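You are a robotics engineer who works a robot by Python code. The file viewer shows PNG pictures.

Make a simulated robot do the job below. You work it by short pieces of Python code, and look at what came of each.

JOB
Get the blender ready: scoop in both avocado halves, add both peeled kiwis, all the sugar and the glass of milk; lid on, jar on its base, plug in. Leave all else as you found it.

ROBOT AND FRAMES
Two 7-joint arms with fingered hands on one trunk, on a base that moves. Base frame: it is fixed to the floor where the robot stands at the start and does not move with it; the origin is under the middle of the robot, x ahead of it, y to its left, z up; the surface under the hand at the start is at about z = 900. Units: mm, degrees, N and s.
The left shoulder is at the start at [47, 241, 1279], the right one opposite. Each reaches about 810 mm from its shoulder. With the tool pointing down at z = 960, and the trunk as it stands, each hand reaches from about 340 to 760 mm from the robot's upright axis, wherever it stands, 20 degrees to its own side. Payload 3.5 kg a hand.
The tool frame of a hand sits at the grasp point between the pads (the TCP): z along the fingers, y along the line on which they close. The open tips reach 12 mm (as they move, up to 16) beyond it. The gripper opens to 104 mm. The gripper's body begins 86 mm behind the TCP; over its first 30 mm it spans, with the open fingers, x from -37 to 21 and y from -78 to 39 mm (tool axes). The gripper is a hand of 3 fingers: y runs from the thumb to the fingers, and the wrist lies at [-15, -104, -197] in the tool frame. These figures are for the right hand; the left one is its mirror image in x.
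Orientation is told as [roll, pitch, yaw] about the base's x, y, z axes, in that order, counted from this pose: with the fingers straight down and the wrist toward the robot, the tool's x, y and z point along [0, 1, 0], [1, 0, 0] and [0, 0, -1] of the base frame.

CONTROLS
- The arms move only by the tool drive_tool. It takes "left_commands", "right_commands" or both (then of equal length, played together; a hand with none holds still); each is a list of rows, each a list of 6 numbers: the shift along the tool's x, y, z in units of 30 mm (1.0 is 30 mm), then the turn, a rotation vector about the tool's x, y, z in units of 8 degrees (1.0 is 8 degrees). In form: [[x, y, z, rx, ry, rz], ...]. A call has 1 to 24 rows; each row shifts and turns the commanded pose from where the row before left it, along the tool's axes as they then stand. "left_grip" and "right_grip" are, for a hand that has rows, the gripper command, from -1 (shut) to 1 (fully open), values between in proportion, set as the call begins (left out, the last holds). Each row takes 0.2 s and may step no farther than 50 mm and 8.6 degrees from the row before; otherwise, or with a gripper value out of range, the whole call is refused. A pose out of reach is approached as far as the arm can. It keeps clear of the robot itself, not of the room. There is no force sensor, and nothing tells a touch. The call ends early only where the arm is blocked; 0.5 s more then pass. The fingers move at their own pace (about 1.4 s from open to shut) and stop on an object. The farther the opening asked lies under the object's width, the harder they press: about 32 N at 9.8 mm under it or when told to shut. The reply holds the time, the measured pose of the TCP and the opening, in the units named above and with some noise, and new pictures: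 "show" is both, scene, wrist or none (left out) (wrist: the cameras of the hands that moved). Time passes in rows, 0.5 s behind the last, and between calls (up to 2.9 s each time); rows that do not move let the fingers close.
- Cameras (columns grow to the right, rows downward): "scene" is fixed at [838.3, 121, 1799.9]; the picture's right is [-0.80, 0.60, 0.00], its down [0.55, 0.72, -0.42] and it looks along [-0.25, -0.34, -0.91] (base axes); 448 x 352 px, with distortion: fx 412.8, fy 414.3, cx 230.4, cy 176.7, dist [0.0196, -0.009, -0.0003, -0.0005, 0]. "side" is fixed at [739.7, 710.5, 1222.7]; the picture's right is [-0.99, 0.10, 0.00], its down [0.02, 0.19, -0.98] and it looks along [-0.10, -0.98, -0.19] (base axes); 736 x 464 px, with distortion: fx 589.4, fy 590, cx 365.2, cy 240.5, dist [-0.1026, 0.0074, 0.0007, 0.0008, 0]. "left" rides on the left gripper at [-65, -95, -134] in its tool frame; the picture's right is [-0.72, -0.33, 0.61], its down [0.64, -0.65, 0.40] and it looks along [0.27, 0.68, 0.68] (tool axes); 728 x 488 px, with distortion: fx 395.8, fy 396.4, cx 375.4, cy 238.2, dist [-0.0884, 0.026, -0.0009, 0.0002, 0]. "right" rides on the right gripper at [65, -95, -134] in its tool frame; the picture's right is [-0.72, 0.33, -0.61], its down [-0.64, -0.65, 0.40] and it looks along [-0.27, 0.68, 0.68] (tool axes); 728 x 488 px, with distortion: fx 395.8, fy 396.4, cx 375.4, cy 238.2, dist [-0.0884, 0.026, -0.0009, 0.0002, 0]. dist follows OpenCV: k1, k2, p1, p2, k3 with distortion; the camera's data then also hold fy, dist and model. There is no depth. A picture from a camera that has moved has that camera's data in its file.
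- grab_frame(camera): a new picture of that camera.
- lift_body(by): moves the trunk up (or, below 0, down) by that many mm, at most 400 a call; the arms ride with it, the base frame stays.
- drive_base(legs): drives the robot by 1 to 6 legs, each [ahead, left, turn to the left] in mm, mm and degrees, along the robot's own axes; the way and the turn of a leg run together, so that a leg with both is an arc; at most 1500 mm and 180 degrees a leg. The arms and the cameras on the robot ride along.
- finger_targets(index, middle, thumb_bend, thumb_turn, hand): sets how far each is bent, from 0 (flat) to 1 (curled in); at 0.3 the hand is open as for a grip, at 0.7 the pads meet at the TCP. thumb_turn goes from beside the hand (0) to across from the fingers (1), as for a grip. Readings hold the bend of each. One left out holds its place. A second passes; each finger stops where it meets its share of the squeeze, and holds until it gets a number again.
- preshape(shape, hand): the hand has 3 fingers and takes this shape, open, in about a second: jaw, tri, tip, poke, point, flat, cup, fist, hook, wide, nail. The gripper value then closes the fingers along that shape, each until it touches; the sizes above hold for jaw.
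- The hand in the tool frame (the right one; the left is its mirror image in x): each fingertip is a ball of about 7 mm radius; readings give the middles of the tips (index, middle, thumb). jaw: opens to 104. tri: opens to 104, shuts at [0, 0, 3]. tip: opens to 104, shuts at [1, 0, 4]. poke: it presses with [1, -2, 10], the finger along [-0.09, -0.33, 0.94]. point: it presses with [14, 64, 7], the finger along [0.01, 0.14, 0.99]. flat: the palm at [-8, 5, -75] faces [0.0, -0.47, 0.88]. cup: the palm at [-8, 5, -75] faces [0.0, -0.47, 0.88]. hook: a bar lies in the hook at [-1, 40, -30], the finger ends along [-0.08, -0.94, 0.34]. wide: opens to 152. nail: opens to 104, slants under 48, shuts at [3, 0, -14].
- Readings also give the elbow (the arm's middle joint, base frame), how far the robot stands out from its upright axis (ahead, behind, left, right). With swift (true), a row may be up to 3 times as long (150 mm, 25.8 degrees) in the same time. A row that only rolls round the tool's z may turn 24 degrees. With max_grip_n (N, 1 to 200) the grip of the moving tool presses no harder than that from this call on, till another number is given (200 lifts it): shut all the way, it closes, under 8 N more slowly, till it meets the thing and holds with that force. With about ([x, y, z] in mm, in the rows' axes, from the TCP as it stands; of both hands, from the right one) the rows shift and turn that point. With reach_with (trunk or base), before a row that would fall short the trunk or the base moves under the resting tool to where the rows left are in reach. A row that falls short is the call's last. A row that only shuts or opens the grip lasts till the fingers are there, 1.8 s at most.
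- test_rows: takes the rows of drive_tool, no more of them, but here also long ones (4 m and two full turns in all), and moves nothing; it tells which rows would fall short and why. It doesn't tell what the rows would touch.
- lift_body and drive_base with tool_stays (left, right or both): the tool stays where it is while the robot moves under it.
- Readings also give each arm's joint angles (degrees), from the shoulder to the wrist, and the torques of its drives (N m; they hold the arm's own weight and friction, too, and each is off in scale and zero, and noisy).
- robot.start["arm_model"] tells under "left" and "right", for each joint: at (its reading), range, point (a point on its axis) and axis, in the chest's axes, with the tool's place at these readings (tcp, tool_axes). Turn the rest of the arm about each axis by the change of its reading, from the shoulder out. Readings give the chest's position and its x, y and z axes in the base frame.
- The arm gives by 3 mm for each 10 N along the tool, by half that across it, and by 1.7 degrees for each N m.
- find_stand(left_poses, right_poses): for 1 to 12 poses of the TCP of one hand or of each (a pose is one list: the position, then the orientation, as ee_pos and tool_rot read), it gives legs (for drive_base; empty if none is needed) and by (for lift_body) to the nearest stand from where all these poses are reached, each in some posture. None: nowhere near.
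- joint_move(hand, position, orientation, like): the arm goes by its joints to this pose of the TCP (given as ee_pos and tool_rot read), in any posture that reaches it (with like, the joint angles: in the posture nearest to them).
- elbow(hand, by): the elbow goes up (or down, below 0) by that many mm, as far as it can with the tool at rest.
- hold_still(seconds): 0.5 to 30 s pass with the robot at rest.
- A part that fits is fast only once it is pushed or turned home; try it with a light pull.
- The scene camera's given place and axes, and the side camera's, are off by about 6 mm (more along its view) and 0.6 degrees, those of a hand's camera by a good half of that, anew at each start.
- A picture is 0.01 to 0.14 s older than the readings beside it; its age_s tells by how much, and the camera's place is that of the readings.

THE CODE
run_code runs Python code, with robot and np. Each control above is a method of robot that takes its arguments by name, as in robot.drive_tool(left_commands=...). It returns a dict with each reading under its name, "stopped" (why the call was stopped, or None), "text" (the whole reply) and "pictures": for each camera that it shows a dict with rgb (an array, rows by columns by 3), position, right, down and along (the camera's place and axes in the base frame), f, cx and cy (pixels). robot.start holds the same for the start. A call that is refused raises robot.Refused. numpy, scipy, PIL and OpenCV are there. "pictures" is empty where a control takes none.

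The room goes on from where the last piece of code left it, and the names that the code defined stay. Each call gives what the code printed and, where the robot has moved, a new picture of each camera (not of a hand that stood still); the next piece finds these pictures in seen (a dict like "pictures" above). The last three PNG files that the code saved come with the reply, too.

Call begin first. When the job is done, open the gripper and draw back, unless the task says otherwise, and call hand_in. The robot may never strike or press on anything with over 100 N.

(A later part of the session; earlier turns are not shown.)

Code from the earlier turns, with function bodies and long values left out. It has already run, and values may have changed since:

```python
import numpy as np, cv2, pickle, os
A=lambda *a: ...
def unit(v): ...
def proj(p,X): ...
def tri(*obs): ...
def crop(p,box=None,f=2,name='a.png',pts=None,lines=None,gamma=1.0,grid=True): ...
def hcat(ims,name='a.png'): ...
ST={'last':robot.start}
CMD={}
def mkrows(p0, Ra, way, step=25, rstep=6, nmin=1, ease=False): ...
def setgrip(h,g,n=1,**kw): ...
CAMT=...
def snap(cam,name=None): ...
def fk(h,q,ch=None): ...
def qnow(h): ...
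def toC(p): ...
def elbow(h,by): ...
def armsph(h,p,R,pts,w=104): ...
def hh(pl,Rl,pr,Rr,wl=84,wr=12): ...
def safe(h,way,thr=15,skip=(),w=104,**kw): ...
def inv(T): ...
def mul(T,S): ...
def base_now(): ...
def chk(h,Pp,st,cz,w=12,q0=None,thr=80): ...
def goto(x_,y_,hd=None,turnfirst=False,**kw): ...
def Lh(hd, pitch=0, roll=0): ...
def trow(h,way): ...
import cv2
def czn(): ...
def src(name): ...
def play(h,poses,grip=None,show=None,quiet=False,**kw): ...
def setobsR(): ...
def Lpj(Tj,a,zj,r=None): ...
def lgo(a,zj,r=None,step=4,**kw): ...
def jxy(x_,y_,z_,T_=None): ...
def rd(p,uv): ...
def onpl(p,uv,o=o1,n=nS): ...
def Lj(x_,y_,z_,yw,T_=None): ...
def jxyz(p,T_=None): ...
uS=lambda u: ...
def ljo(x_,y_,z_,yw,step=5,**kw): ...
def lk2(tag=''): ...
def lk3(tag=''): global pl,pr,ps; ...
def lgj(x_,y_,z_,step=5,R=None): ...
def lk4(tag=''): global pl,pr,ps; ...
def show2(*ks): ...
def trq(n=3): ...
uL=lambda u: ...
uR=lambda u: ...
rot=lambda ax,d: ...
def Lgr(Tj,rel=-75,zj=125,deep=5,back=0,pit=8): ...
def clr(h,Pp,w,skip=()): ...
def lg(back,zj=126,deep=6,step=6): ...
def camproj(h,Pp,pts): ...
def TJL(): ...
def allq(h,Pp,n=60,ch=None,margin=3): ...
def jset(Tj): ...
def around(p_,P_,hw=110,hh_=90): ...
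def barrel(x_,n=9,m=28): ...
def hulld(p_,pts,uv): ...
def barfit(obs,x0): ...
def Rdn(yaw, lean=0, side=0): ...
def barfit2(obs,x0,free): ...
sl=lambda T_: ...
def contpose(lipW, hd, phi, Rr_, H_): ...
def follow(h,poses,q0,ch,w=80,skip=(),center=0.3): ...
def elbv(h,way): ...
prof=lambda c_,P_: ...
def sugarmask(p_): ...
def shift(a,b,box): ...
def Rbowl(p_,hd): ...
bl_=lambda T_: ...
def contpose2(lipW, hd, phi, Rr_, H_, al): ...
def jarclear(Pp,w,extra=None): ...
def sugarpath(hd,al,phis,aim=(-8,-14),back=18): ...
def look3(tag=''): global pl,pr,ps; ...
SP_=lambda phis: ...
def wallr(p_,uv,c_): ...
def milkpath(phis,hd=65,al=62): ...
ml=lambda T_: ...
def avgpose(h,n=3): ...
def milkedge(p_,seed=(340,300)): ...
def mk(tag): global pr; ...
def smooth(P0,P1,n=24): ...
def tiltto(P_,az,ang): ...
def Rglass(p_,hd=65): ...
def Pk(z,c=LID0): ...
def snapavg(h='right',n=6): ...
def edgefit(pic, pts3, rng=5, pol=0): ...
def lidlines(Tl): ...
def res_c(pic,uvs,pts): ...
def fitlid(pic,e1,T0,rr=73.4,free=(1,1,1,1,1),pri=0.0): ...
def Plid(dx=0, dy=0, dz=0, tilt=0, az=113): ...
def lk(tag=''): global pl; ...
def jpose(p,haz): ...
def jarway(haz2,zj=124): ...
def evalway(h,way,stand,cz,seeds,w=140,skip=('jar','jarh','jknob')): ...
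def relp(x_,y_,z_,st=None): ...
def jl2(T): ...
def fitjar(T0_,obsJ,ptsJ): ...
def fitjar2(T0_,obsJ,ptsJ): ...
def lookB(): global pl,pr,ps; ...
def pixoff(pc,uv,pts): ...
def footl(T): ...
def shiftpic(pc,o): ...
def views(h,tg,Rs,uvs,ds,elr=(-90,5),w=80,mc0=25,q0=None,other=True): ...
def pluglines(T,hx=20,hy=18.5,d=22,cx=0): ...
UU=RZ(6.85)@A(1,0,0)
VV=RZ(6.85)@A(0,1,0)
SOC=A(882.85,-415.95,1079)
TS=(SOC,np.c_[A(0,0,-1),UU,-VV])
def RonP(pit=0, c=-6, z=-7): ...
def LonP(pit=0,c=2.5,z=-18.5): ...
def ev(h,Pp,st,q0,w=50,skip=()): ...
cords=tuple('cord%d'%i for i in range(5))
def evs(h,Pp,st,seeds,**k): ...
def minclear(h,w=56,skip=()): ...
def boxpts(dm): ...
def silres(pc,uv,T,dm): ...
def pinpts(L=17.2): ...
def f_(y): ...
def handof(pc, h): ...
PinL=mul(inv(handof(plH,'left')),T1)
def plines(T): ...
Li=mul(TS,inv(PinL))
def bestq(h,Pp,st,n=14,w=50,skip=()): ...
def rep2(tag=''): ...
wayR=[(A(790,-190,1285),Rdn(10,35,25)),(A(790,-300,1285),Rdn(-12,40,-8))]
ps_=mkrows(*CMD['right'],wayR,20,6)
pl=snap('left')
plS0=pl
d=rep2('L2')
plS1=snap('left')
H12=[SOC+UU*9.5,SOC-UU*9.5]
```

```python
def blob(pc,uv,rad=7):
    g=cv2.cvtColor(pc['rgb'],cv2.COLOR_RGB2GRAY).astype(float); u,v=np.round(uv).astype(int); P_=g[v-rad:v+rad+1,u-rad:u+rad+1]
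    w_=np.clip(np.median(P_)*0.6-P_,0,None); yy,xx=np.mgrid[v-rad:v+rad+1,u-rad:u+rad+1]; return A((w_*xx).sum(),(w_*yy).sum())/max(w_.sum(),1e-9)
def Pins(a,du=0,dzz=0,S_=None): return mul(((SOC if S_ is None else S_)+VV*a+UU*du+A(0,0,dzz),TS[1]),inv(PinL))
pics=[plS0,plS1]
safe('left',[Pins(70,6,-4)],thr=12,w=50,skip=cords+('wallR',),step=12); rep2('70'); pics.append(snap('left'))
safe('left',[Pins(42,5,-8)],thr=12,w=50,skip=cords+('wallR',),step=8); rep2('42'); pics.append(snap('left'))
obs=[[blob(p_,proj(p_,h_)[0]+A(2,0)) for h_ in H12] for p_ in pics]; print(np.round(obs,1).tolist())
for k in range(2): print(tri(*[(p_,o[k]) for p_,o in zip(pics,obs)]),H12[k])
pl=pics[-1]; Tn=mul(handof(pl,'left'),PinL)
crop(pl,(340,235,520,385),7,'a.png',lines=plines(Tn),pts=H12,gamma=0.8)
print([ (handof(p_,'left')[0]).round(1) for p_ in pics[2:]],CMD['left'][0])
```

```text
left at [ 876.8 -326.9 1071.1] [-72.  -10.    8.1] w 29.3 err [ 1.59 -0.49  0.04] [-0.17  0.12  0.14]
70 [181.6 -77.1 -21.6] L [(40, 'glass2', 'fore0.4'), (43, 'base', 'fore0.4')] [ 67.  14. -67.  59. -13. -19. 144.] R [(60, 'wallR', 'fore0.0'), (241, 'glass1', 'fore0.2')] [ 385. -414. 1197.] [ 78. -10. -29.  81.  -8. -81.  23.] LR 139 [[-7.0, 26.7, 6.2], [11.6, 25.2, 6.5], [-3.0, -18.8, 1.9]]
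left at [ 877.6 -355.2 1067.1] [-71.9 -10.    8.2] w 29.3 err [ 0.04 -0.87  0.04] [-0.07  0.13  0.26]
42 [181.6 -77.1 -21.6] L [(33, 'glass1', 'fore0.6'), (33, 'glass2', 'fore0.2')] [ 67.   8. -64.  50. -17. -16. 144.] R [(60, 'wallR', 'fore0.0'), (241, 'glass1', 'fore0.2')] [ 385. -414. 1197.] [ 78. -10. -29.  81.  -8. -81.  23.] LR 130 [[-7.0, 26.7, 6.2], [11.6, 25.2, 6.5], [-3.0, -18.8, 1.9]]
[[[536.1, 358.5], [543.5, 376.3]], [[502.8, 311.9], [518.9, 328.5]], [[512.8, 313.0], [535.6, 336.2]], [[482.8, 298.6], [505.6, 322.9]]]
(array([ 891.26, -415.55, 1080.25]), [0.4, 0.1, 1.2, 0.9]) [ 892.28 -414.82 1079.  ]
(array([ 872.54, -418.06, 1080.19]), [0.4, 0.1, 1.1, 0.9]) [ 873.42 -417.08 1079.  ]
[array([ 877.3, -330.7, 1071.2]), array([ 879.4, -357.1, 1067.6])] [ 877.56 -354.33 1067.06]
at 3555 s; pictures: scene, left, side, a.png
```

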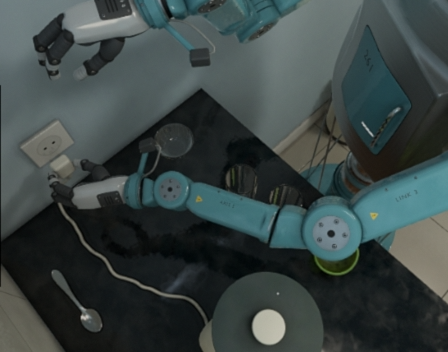

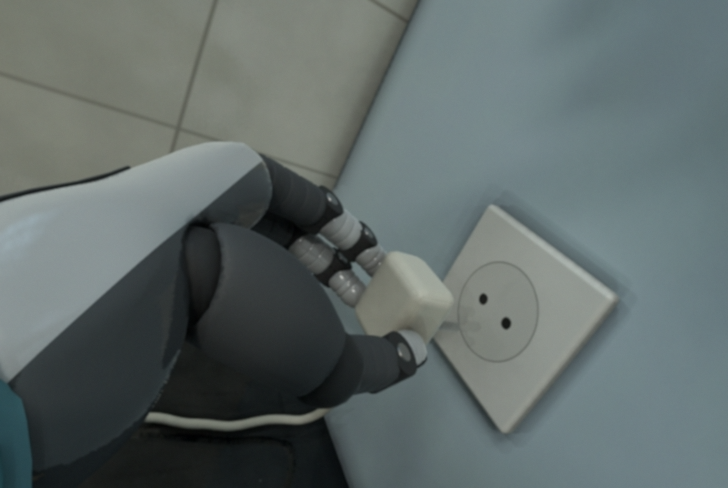

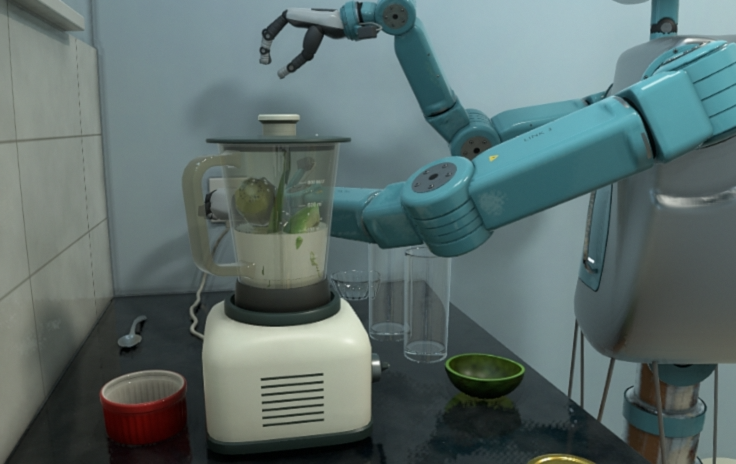

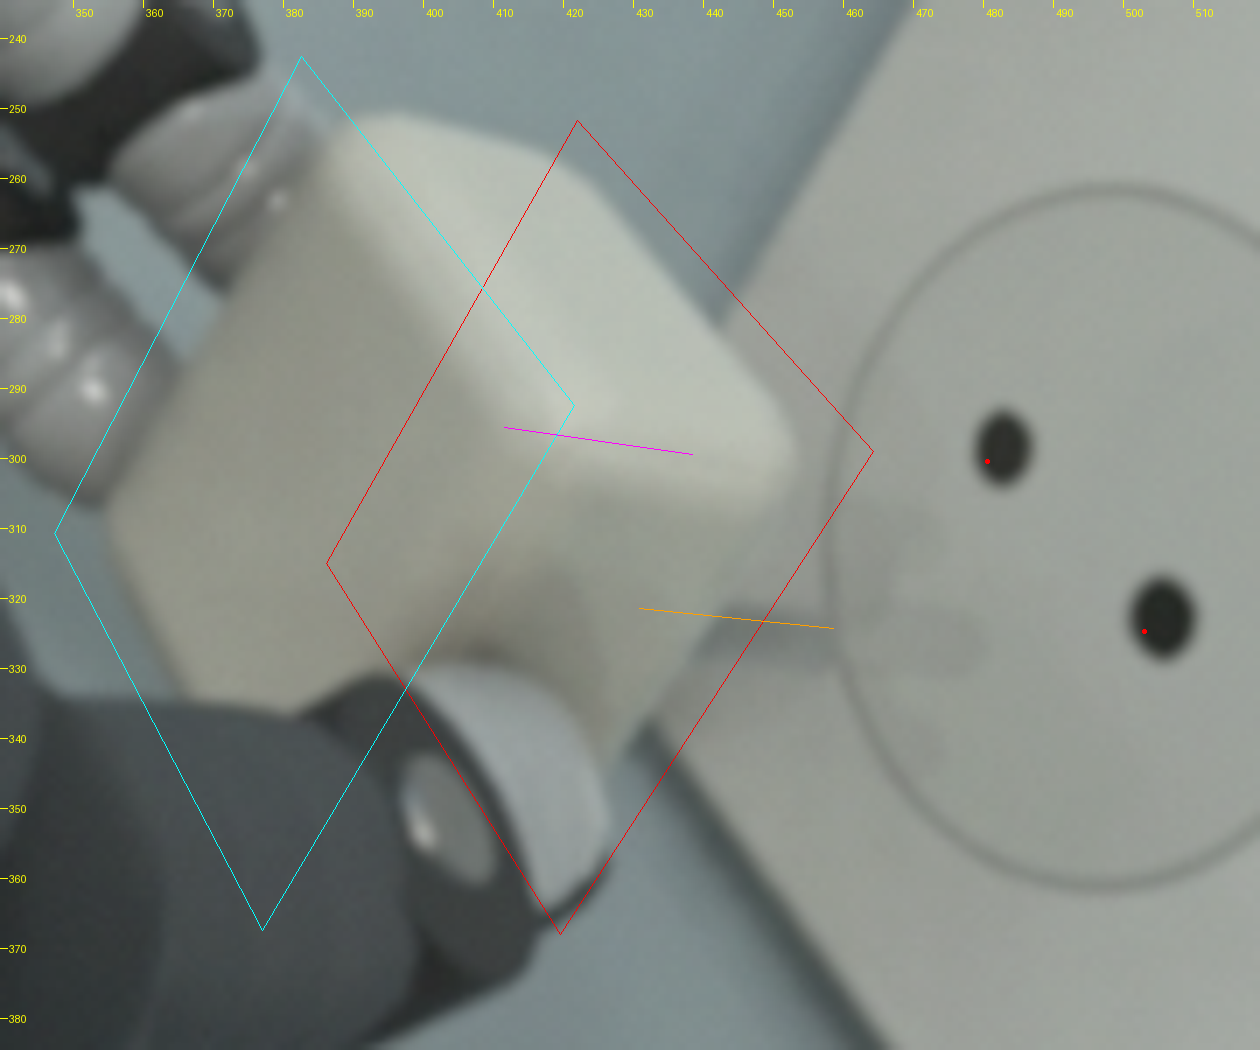

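```python
import time
for n in ['Pins','rep2','blob','handof','plines','play','safe','setgrip','snap','crop']:
    try: src(n)
    except Exception as e: print(n,e)
```

```text
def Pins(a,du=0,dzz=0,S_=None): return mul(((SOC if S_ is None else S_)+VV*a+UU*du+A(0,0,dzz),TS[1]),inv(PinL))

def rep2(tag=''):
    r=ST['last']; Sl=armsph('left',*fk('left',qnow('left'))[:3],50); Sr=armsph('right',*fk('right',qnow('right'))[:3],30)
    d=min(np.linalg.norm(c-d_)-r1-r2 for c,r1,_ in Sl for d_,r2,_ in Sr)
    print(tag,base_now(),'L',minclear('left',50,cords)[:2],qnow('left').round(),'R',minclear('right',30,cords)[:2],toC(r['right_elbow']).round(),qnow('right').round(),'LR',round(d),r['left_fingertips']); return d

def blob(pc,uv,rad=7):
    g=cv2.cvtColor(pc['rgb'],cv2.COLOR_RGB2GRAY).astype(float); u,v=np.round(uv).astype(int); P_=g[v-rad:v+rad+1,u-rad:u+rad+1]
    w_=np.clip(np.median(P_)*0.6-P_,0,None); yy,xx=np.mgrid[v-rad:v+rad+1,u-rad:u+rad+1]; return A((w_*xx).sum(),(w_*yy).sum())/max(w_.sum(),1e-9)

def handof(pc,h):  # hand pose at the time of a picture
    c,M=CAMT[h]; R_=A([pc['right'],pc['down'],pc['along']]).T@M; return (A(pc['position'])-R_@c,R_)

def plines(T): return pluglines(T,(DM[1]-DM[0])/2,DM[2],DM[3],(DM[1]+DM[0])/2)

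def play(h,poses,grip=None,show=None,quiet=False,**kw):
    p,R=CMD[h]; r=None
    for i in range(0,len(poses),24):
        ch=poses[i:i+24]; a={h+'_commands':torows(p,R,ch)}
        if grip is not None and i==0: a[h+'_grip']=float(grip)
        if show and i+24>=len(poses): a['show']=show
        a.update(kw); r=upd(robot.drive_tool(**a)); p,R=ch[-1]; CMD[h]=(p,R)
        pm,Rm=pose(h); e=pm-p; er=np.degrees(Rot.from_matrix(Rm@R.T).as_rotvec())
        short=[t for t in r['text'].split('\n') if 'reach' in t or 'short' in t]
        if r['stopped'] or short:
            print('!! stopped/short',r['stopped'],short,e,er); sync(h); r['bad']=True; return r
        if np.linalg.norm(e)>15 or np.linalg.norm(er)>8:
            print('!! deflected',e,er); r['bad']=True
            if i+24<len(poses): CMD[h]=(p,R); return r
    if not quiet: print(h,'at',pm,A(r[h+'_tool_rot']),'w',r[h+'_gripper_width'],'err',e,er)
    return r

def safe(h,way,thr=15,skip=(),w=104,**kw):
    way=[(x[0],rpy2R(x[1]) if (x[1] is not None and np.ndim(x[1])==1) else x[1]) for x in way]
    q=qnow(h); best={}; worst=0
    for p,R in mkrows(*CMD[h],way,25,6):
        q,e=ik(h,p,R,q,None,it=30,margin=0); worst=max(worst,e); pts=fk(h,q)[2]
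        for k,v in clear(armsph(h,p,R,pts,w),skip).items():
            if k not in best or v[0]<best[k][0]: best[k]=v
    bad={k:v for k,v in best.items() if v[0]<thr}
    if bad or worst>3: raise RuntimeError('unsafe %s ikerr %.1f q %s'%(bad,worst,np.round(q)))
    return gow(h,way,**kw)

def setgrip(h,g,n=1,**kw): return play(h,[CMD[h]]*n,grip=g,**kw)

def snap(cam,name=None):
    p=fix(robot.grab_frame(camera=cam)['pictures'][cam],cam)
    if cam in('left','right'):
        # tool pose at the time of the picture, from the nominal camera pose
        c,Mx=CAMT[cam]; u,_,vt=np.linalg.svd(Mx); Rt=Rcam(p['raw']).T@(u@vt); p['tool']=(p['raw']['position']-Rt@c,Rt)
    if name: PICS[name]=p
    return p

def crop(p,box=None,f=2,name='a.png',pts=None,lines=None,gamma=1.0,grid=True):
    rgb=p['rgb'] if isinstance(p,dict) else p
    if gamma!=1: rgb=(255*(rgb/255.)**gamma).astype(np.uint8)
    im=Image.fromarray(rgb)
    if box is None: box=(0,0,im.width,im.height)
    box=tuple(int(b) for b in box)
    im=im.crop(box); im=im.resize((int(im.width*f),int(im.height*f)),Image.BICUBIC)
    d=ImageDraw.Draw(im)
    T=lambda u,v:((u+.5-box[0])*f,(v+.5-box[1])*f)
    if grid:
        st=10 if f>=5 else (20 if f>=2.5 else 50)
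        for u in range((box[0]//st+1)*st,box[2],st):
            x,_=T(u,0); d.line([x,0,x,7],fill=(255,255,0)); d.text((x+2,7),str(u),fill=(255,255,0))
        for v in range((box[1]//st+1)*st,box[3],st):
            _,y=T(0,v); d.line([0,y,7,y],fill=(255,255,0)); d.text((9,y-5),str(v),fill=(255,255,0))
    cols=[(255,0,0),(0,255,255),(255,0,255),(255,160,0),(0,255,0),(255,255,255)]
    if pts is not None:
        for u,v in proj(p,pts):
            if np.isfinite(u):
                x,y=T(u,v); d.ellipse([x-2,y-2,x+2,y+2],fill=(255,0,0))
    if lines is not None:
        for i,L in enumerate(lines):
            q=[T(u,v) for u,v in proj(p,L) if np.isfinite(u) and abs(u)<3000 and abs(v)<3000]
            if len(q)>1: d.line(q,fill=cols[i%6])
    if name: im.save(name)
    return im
at 3555 s; pictures: none, as the robot has not moved
```

```python
print(CMD['left'][0],Pins(42,5,-8)[0])
r=play('left',smooth(CMD['left'],Pins(26,-1,1.2),6)+[Pins(26,-1,1.2)]*2)
rep2()
pl=snap('left')
Hd=handof(pl,'left'); Tp=mul(Hd,PinL)
print('plug face', Tp[0], 'rel', (Tp[0]-SOC)@UU,(Tp[0]-SOC)@VV,(Tp[0]-SOC)[2])
HO=A([[891.3,-415.6,1080.25],[872.5,-418.1,1080.2]])
print(proj(pl,HO))
im1=crop(pl,(340,225,520,385),5,'a.png',gamma=0.8)
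im2=crop(pl,(340,225,520,385),5,'b.png',gamma=0.8,lines=plines(Tp),pts=HO)
print(ST['last']['left_joint_torques'] if 'left_joint_torques' in ST['last'] else [k for k in ST['last']])
```

```text
[ 877.56 -354.33 1067.06] [ 877.56 -354.33 1067.06]
left at [ 874.2 -371.4 1078.9] [-71.9 -10.    8.2] w 29.8 err [ 0.69 -0.47  2.64] [-0.07  0.13  0.26]
 [181.6 -77.  -21.6] L [(35, 'wallR', 'hand8'), (37, 'glass1', 'fore0.6')] [ 70.   5. -68.  47. -16. -18. 148.] R [(60, 'wallR', 'fore0.0'), (241, 'glass1', 'fore0.2')] [ 385. -414. 1197.] [ 78. -10. -29.  81.  -8. -81.  23.] LR 116 [[-6.9, 28.7, 5.0], [11.6, 25.2, 6.5], [-3.0, -18.8, 1.9]]
plug face [ 882.56 -393.11 1082.18] rel 2.4399670183769118 22.7089052654438 3.1774964387070668
[[447.68 307.76]
 [468.49 333.12]]
['stopped', 'text', 'clock', 'left_ee_pos', 'left_tool_rot', 'left_gripper_width', 'left_shape', 'left_bend', 'left_fingertips', 'left_joint angles', 'left_joint torques', 'left_elbow', 'right_ee_pos', 'right_tool_rot', 'right_gripper_width', 'right_shape', 'right_bend', 'right_fingertips', 'right_joint angles', 'right_joint torques', 'right_elbow', "left joints allow a turn about the tool's z of", 'trunk travel left (down, up)', 'robot x, y, heading', 'stands out', 'chest position', 'chest axes', 'pictures']
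at 3557 s; pictures: scene, left, side, a.png, b.png
```

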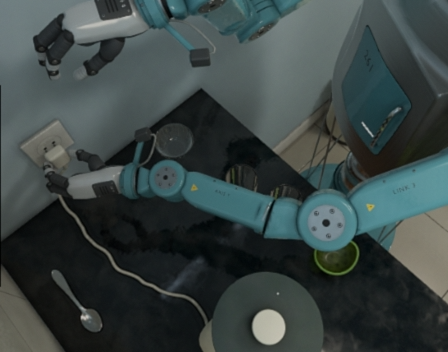

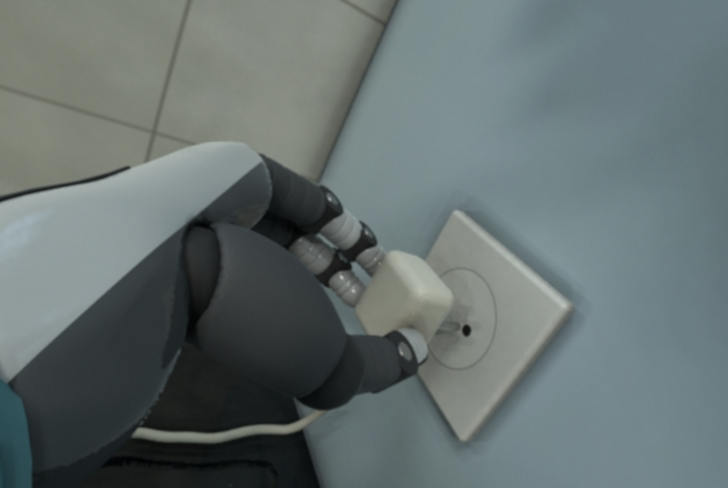

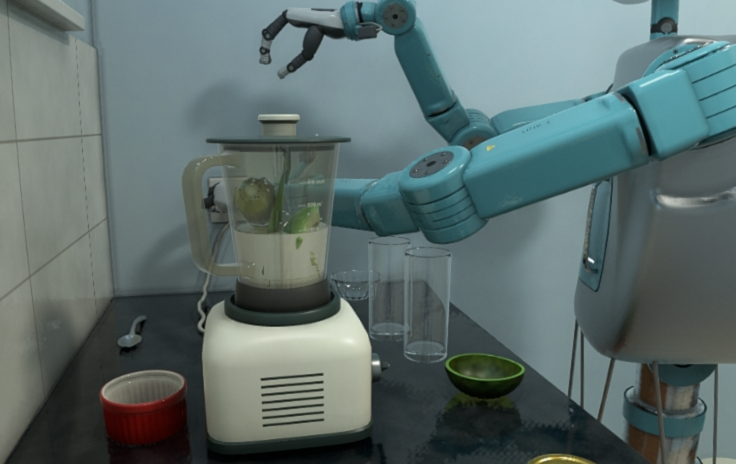

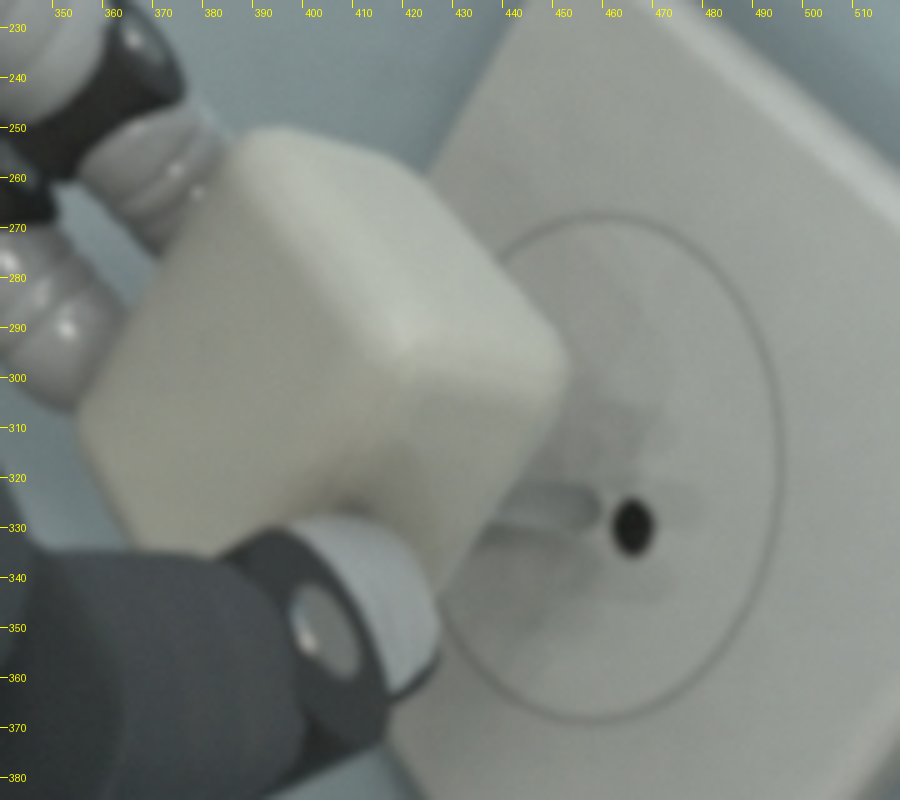

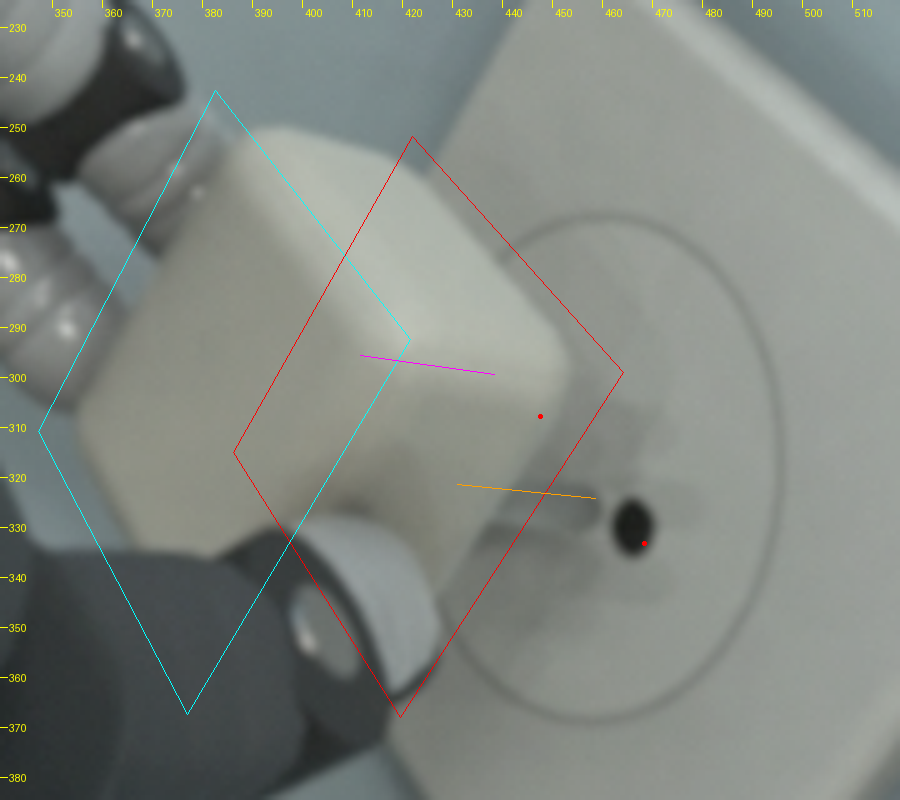

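```python
r=play('left',smooth(CMD['left'],Pins(22.5,-1,0),3)+[Pins(22.5,-1,0)]*2)
pl=snap('left'); pr=snap('right')
im1=crop(pl,(400,270,510,380),8,'a.png',gamma=0.8)
uv=proj(pr,[SOC])[0]; print(uv)
im2=crop(pr,(uv[0]-60,uv[1]-60,uv[0]+60,uv[1]+60),7,'b.png',gamma=0.8,pts=HO)
TQ0=A(ST['last']['left_joint torques']); print(TQ0)
```

```text
left at [ 876.1 -374.5 1075. ] [-71.9 -10.    8.2] w 29.8 err [ 2.18 -0.09 -0.06] [-0.07  0.13  0.26]
[175.36 498.29]
[17.68 -1.72  4.25  3.47 -0.24  0.24 -0.01]
at 3558 s; pictures: scene, left, side, a.png, b.png
```

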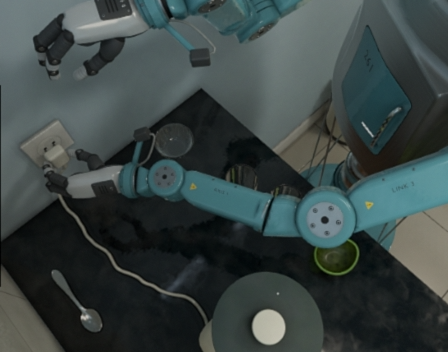

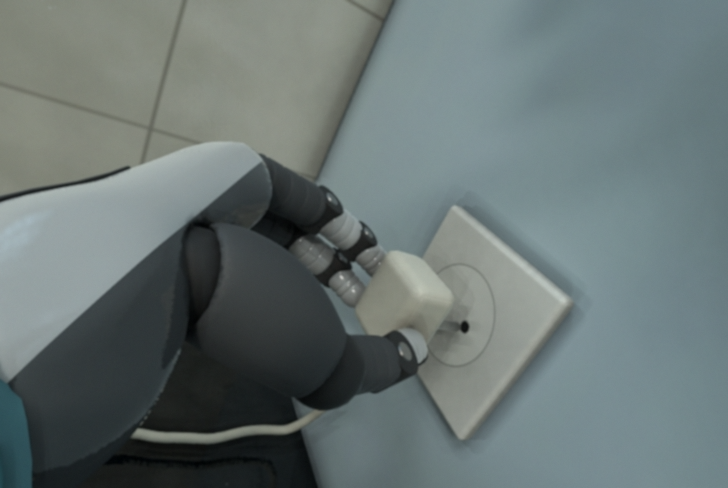

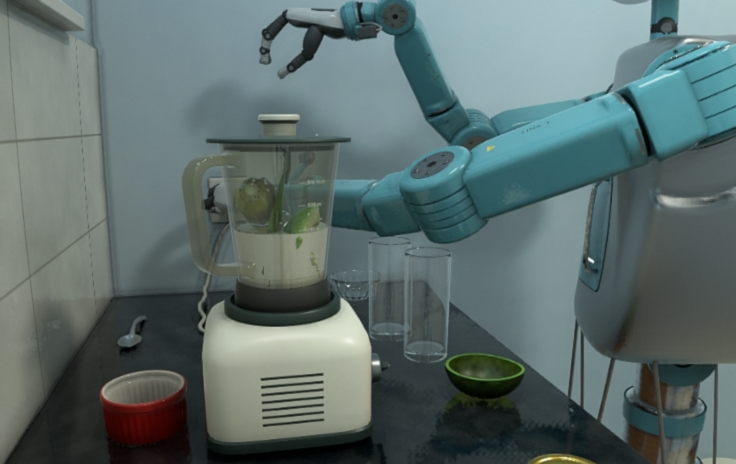

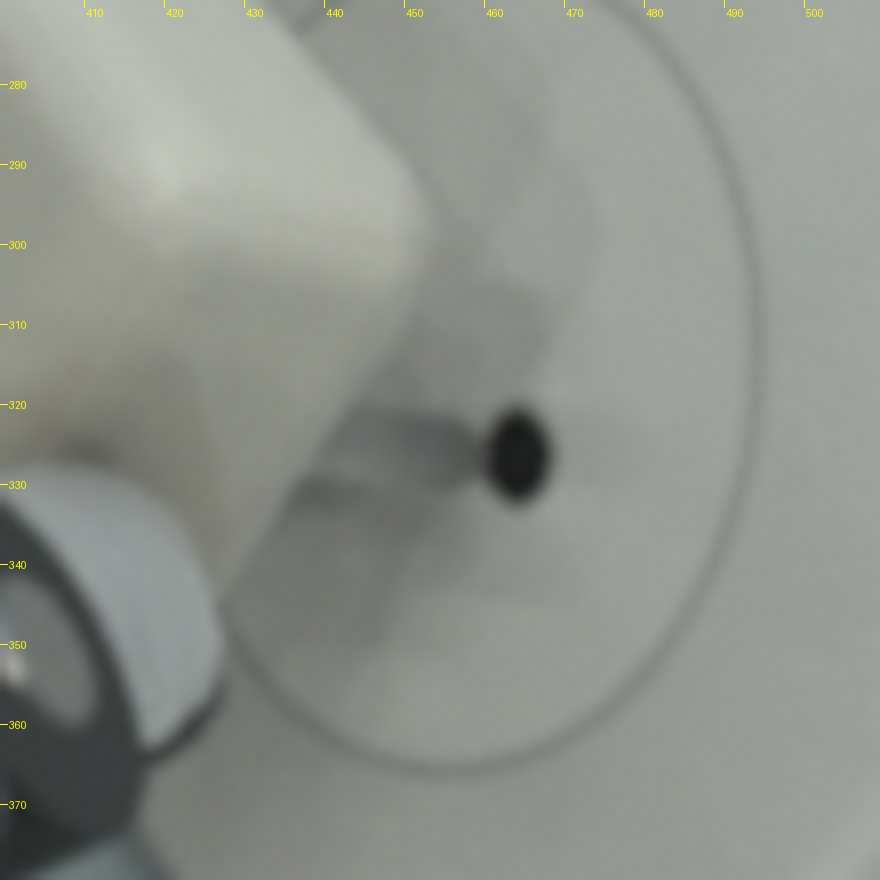

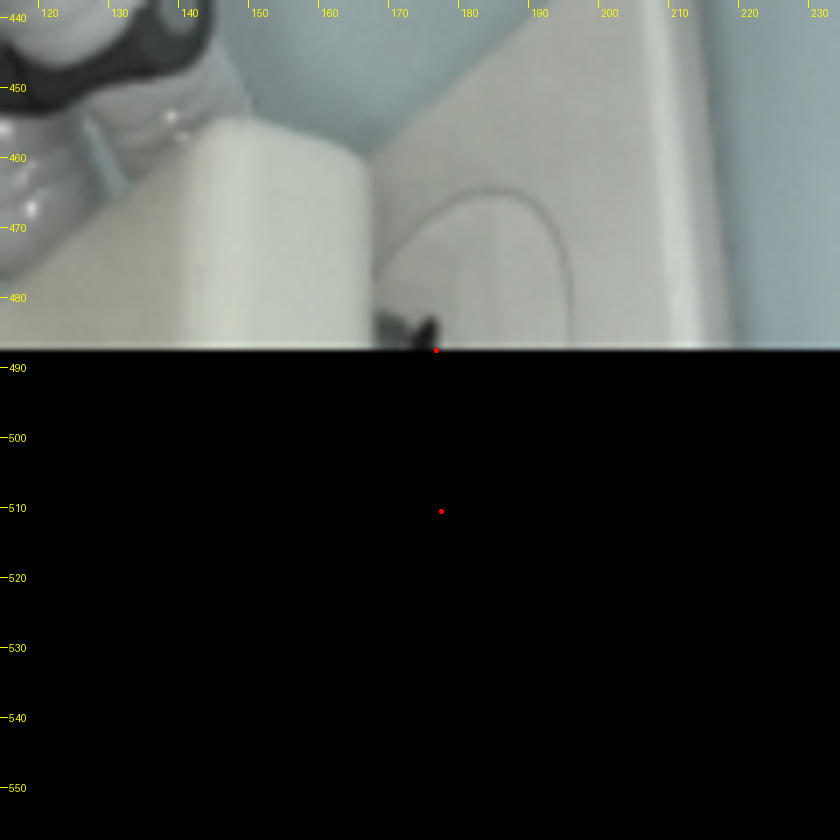

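```python
for a in (20,18,16,14):
    r=play('left',[Pins(a,-1,0)]*2,quiet=True)
    pl=snap('left')
    print(a,(A(r['left_joint torques'])-TQ0).round(2),blob(pl,(460,326),9).round(1),r['left_fingertips'],r['left_gripper_width'])
    if a==18: im0=crop(pl,(400,270,510,380),6,None,gamma=0.8)
im1=crop(pl,(400,270,510,380),6,None,gamma=0.8)
hcat([im0,im1]).save('a.png') if True else None
pr=snap('right')
im2=crop(pr,(115,420,235,488),7,'b.png',gamma=0.8)
```

```text
20 [ 0.68 -1.12 -0.57  0.95  0.03  0.49 -0.06] [462.7 326.8] [[-5.9, 27.1, 3.4], [12.7, 24.7, 4.8], [-3.0, -18.6, 1.7]] 29.9
18 [ 0.63 -2.96 -0.33  0.62 -0.14  0.63  0.02] [463.4 327.5] [[-6.1, 26.8, 5.5], [12.3, 24.4, 4.7], [-1.5, -18.5, 1.8]] 28.7
16 [-0.1  -3.72 -0.32  2.03 -0.1   0.79 -0.04] [463.  327.8] [[-6.1, 26.8, 5.5], [12.3, 24.4, 4.7], [-1.5, -18.5, 1.8]] 28.7
14 [ 2.03 -5.3  -0.49  1.97 -0.03  1.14 -0.03] [462.8 328.9] [[-6.1, 26.8, 5.5], [11.7, 24.4, 4.8], [-0.9, -19.5, 1.4]] 28.6
at 3560 s; pictures: scene, side, a.png, b.png
```

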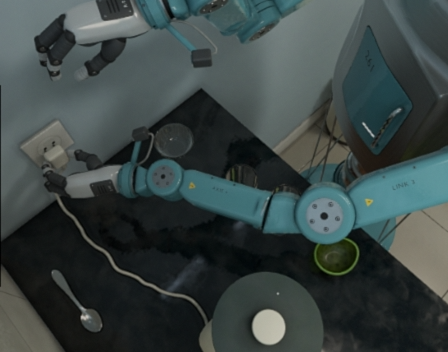

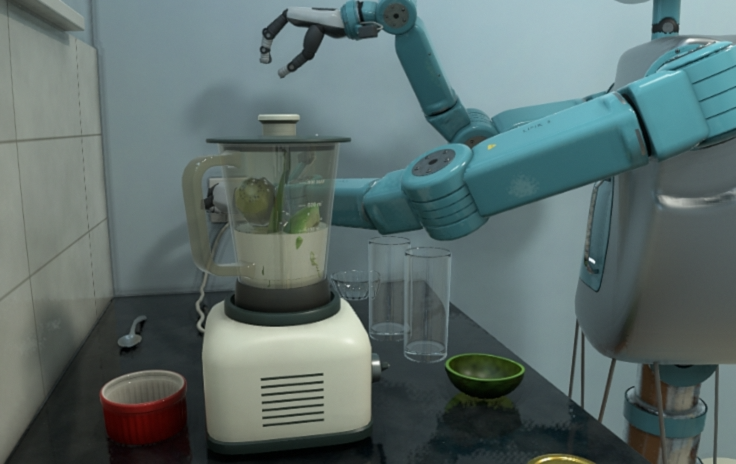

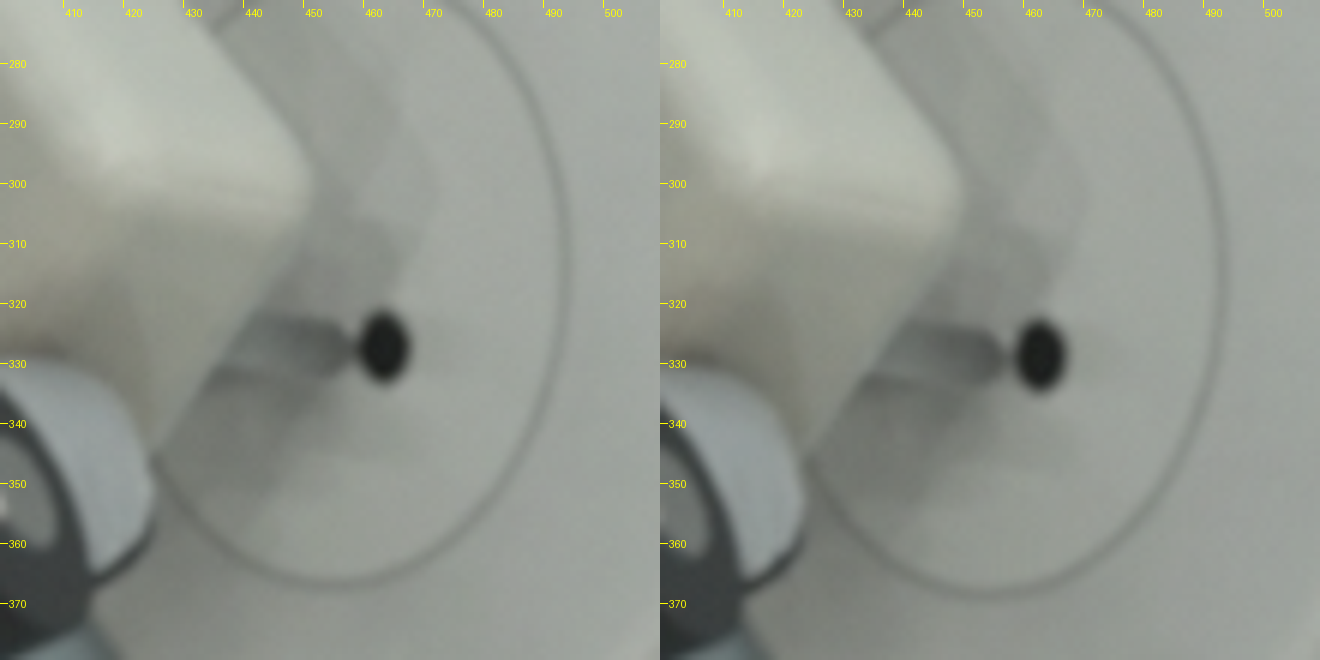

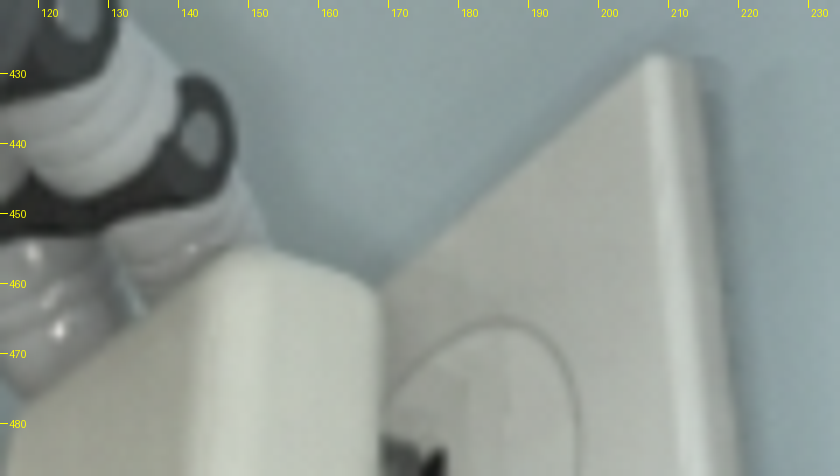

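```python
r=play('left',[Pins(18,-1,0),Pins(22,-1,0),Pins(24,-1,0),Pins(24,-1,0)])
print((A(r['left_joint torques'])-TQ0).round(2))
pr=snap('right')
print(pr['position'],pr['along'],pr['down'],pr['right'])
crop(pr,None,1,'a.png',pts=HO)
src('lookpose'); src('findview'); src('Rdn'); src('minclear')
```

```text
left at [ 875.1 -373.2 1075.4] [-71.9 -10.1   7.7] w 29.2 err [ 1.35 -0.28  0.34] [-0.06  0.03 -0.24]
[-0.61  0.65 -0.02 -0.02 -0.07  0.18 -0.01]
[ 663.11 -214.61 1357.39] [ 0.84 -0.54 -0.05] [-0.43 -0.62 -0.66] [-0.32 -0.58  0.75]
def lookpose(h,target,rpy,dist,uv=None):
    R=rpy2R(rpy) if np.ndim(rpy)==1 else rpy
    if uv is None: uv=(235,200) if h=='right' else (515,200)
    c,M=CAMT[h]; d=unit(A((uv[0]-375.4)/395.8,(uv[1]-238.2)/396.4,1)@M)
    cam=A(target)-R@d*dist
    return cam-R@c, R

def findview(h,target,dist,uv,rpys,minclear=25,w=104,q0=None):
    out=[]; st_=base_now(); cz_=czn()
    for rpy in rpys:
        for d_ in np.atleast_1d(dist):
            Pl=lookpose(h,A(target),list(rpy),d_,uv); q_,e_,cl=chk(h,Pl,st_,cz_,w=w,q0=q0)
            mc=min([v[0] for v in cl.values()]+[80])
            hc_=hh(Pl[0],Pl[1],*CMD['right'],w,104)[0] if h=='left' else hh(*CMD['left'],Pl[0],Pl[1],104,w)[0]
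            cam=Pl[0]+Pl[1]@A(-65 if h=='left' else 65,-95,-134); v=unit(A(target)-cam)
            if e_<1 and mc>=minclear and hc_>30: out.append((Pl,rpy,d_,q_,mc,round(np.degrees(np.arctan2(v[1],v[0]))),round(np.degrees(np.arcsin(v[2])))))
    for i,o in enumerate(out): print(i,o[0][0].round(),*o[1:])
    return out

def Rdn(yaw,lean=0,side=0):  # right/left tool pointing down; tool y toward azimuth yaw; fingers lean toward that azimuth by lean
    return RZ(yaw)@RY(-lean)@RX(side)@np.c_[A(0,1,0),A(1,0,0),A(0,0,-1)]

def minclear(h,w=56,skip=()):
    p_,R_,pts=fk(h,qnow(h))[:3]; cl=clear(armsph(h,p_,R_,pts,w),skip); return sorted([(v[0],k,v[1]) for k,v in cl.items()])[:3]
at 3561 s; pictures: scene, side, a.png
```

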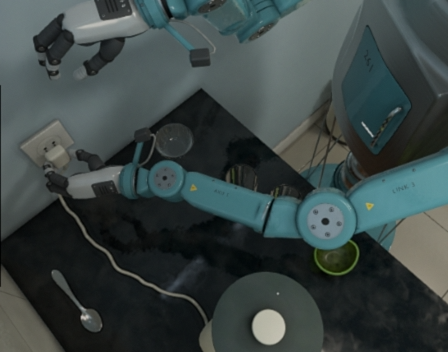

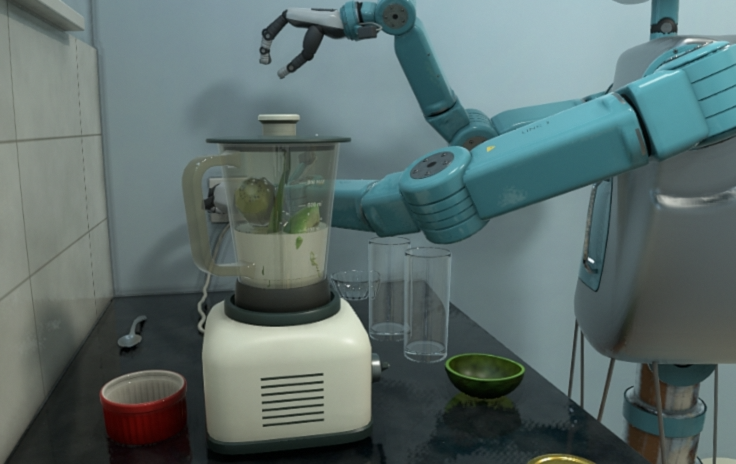

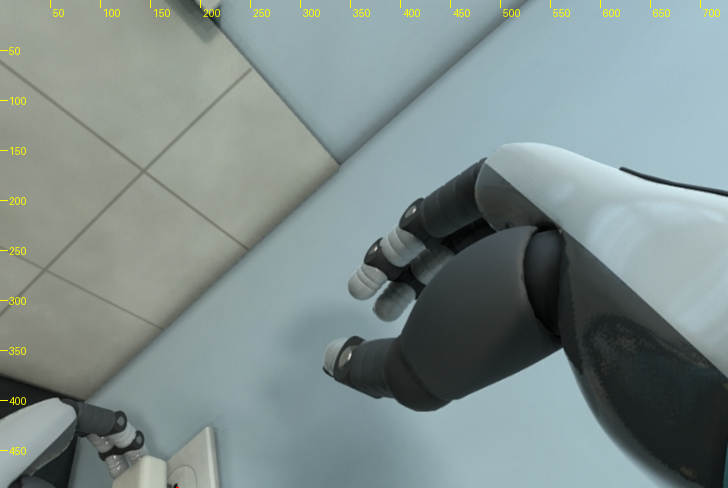

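```python
q0_=qnow('right'); cand=[]
st_=base_now(); cz_=czn()
for yaw in (-30,-12,5):
  for lean in (10,25,40):
    for side in (-25,-8,10):
      R_=Rdn(yaw,lean,side)
      for pos in ([800,-340,1260],[840,-340,1260],[800,-360,1230],[850,-360,1230],[880,-350,1260],[880,-370,1230]):
        pos=A(pos); c_,M_=CAMT['right']; cam=pos+R_@c_; v=M_@(R_.T@(SOC-cam))
        uv=A(375.4+395.8*v[0]/v[2],238.2+396.4*v[1]/v[2])
        if v[2]>0 and 40<uv[0]<310 and 40<uv[1]<465:
            q_,e_,cl=chk('right',(pos,R_),st_,cz_,w=30,q0=q0_)
            mc=min([x_[0] for k_,x_ in cl.items() if k_ not in cords]+[80]); hc_=hh(*CMD['left'],pos,R_,50,30)[0]
            if e_<1 and mc>30 and hc_>30:
                d_=unit(SOC-cam)
                cand.append((round(np.linalg.norm(SOC-cam)),yaw,lean,side,pos,uv.round(),round(np.degrees(np.arctan2(d_[1],d_[0]))),round(np.degrees(np.arcsin(d_[2]))),mc,round(hc_),np.round(q_)))
cand.sort(key=lambda t:t[0])
for c_ in cand[:15]: print(c_)
```

```text
(283, 5, 25, -25, array([ 880., -370., 1230.]), array([153., 459.]), -47, -44, 33, 64, array([ 89, -13, -32,  39,   3, -58,   6]))
(290, -12, 40, -25, array([ 850., -360., 1230.]), array([149., 456.]), -55, -34, 41, 52, array([ 76, -13, -39,  59, -25, -69,  33]))
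(301, -30, 40, -8, array([ 850., -360., 1230.]), array([198., 462.]), -59, -38, 37, 65, array([ 78, -16, -35,  55, -29, -72,  45]))
(304, 5, 25, -25, array([ 850., -360., 1230.]), array([185., 422.]), -44, -40, 46, 71, array([ 82,  -9, -33,  57,   2, -68,   7]))
(306, -12, 25, -25, array([ 850., -360., 1230.]), array([182., 391.]), -56, -40, 41, 79, array([ 88, -18, -35,  41, -13, -72,  24]))
(309, -30, 40, -25, array([ 800., -360., 1230.]), array([121., 347.]), -58, -32, 43, 45, array([ 77, -17, -43,  58, -36, -88,  41]))
(312, 5, 25, -8, array([ 850., -360., 1230.]), array([247., 458.]), -35, -46, 35, 94, array([ 82,  -7, -24,  55,  17, -66,   1]))
(316, -12, 25, -8, array([ 850., -360., 1230.]), array([242., 428.]), -48, -45, 41, 87, array([ 83, -12, -27,  52,  -2, -71,  20]))
(317, -12, 40, -25, array([ 800., -360., 1230.]), array([152., 382.]), -46, -31, 47, 49, array([ 69,  -8, -41,  79, -24, -79,  28]))
(318, -30, 25, -8, array([ 850., -360., 1230.]), array([230., 401.]), -61, -45, 35, 84, array([ 92, -21, -28,  33, -17, -73,  39]))
(318, 5, 10, -25, array([ 850., -360., 1230.]), array([217., 367.]), -47, -46, 46, 96, array([103, -20, -29,  15,  10, -63,  -4]))
(323, -30, 25, -25, array([ 800., -360., 1230.]), array([172., 292.]), -59, -37, 41, 58, array([ 88, -21, -37,  43, -24, -90,  35]))
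(325, -30, 40, -8, array([ 800., -360., 1230.]), array([183., 393.]), -50, -35, 43, 51, array([ 69, -11, -37,  76, -28, -83,  39]))
(330, -12, 40, -8, array([ 800., -360., 1230.]), array([215., 423.]), -38, -34, 39, 59, array([ 65,  -4, -31,  87, -10, -73,  25]))
(331, -12, 25, -25, array([ 800., -360., 1230.]), array([196., 326.]), -47, -36, 47, 62, array([ 78, -11, -37,  67, -13, -87,  20]))
at 3561 s; pictures: none, as the robot has not moved
```

```python
PRpark=CMD['right']
r=safe('right',[(A(845,-355,1235),Rdn(3,25,-10))],thr=25,skip=cords,w=30)
rep2()
pr=snap('right'); pl=snap('left')
uv=proj(pr,[SOC])[0]; print(uv)
crop(pr,(uv[0]-40,uv[1]-45,uv[0]+40,uv[1]+35),11,'a.png',gamma=0.8)
crop(pl,(420,290,490,360),11,'b.png',gamma=0.8)
```

```text
right at [ 845.  -355.6 1235.3] [ -9.8 -25.2   2.7] w 18.5 err [ 0.  -0.6  0.3] [ 0.19 -0.19 -0.22]
 [181.6 -77.  -21.6] L [(32, 'wallR', 'hand8'), (35, 'glass1', 'fore0.6')] [ 70.   4. -67.  46. -17. -16. 147.] R [(19, 'wallR', 'fore0.0'), (224, 'wallB', 'hand6')] [ 378. -454. 1230.] [ 86.  -2. -39.  56.  23. -65.  13.] LR 89 [[-6.1, 26.9, 3.6], [12.7, 24.1, 5.3], [-2.2, -18.4, 2.2]]
[243.92 450.23]
at 3563 s; pictures: scene, right, side, a.png, b.png
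```

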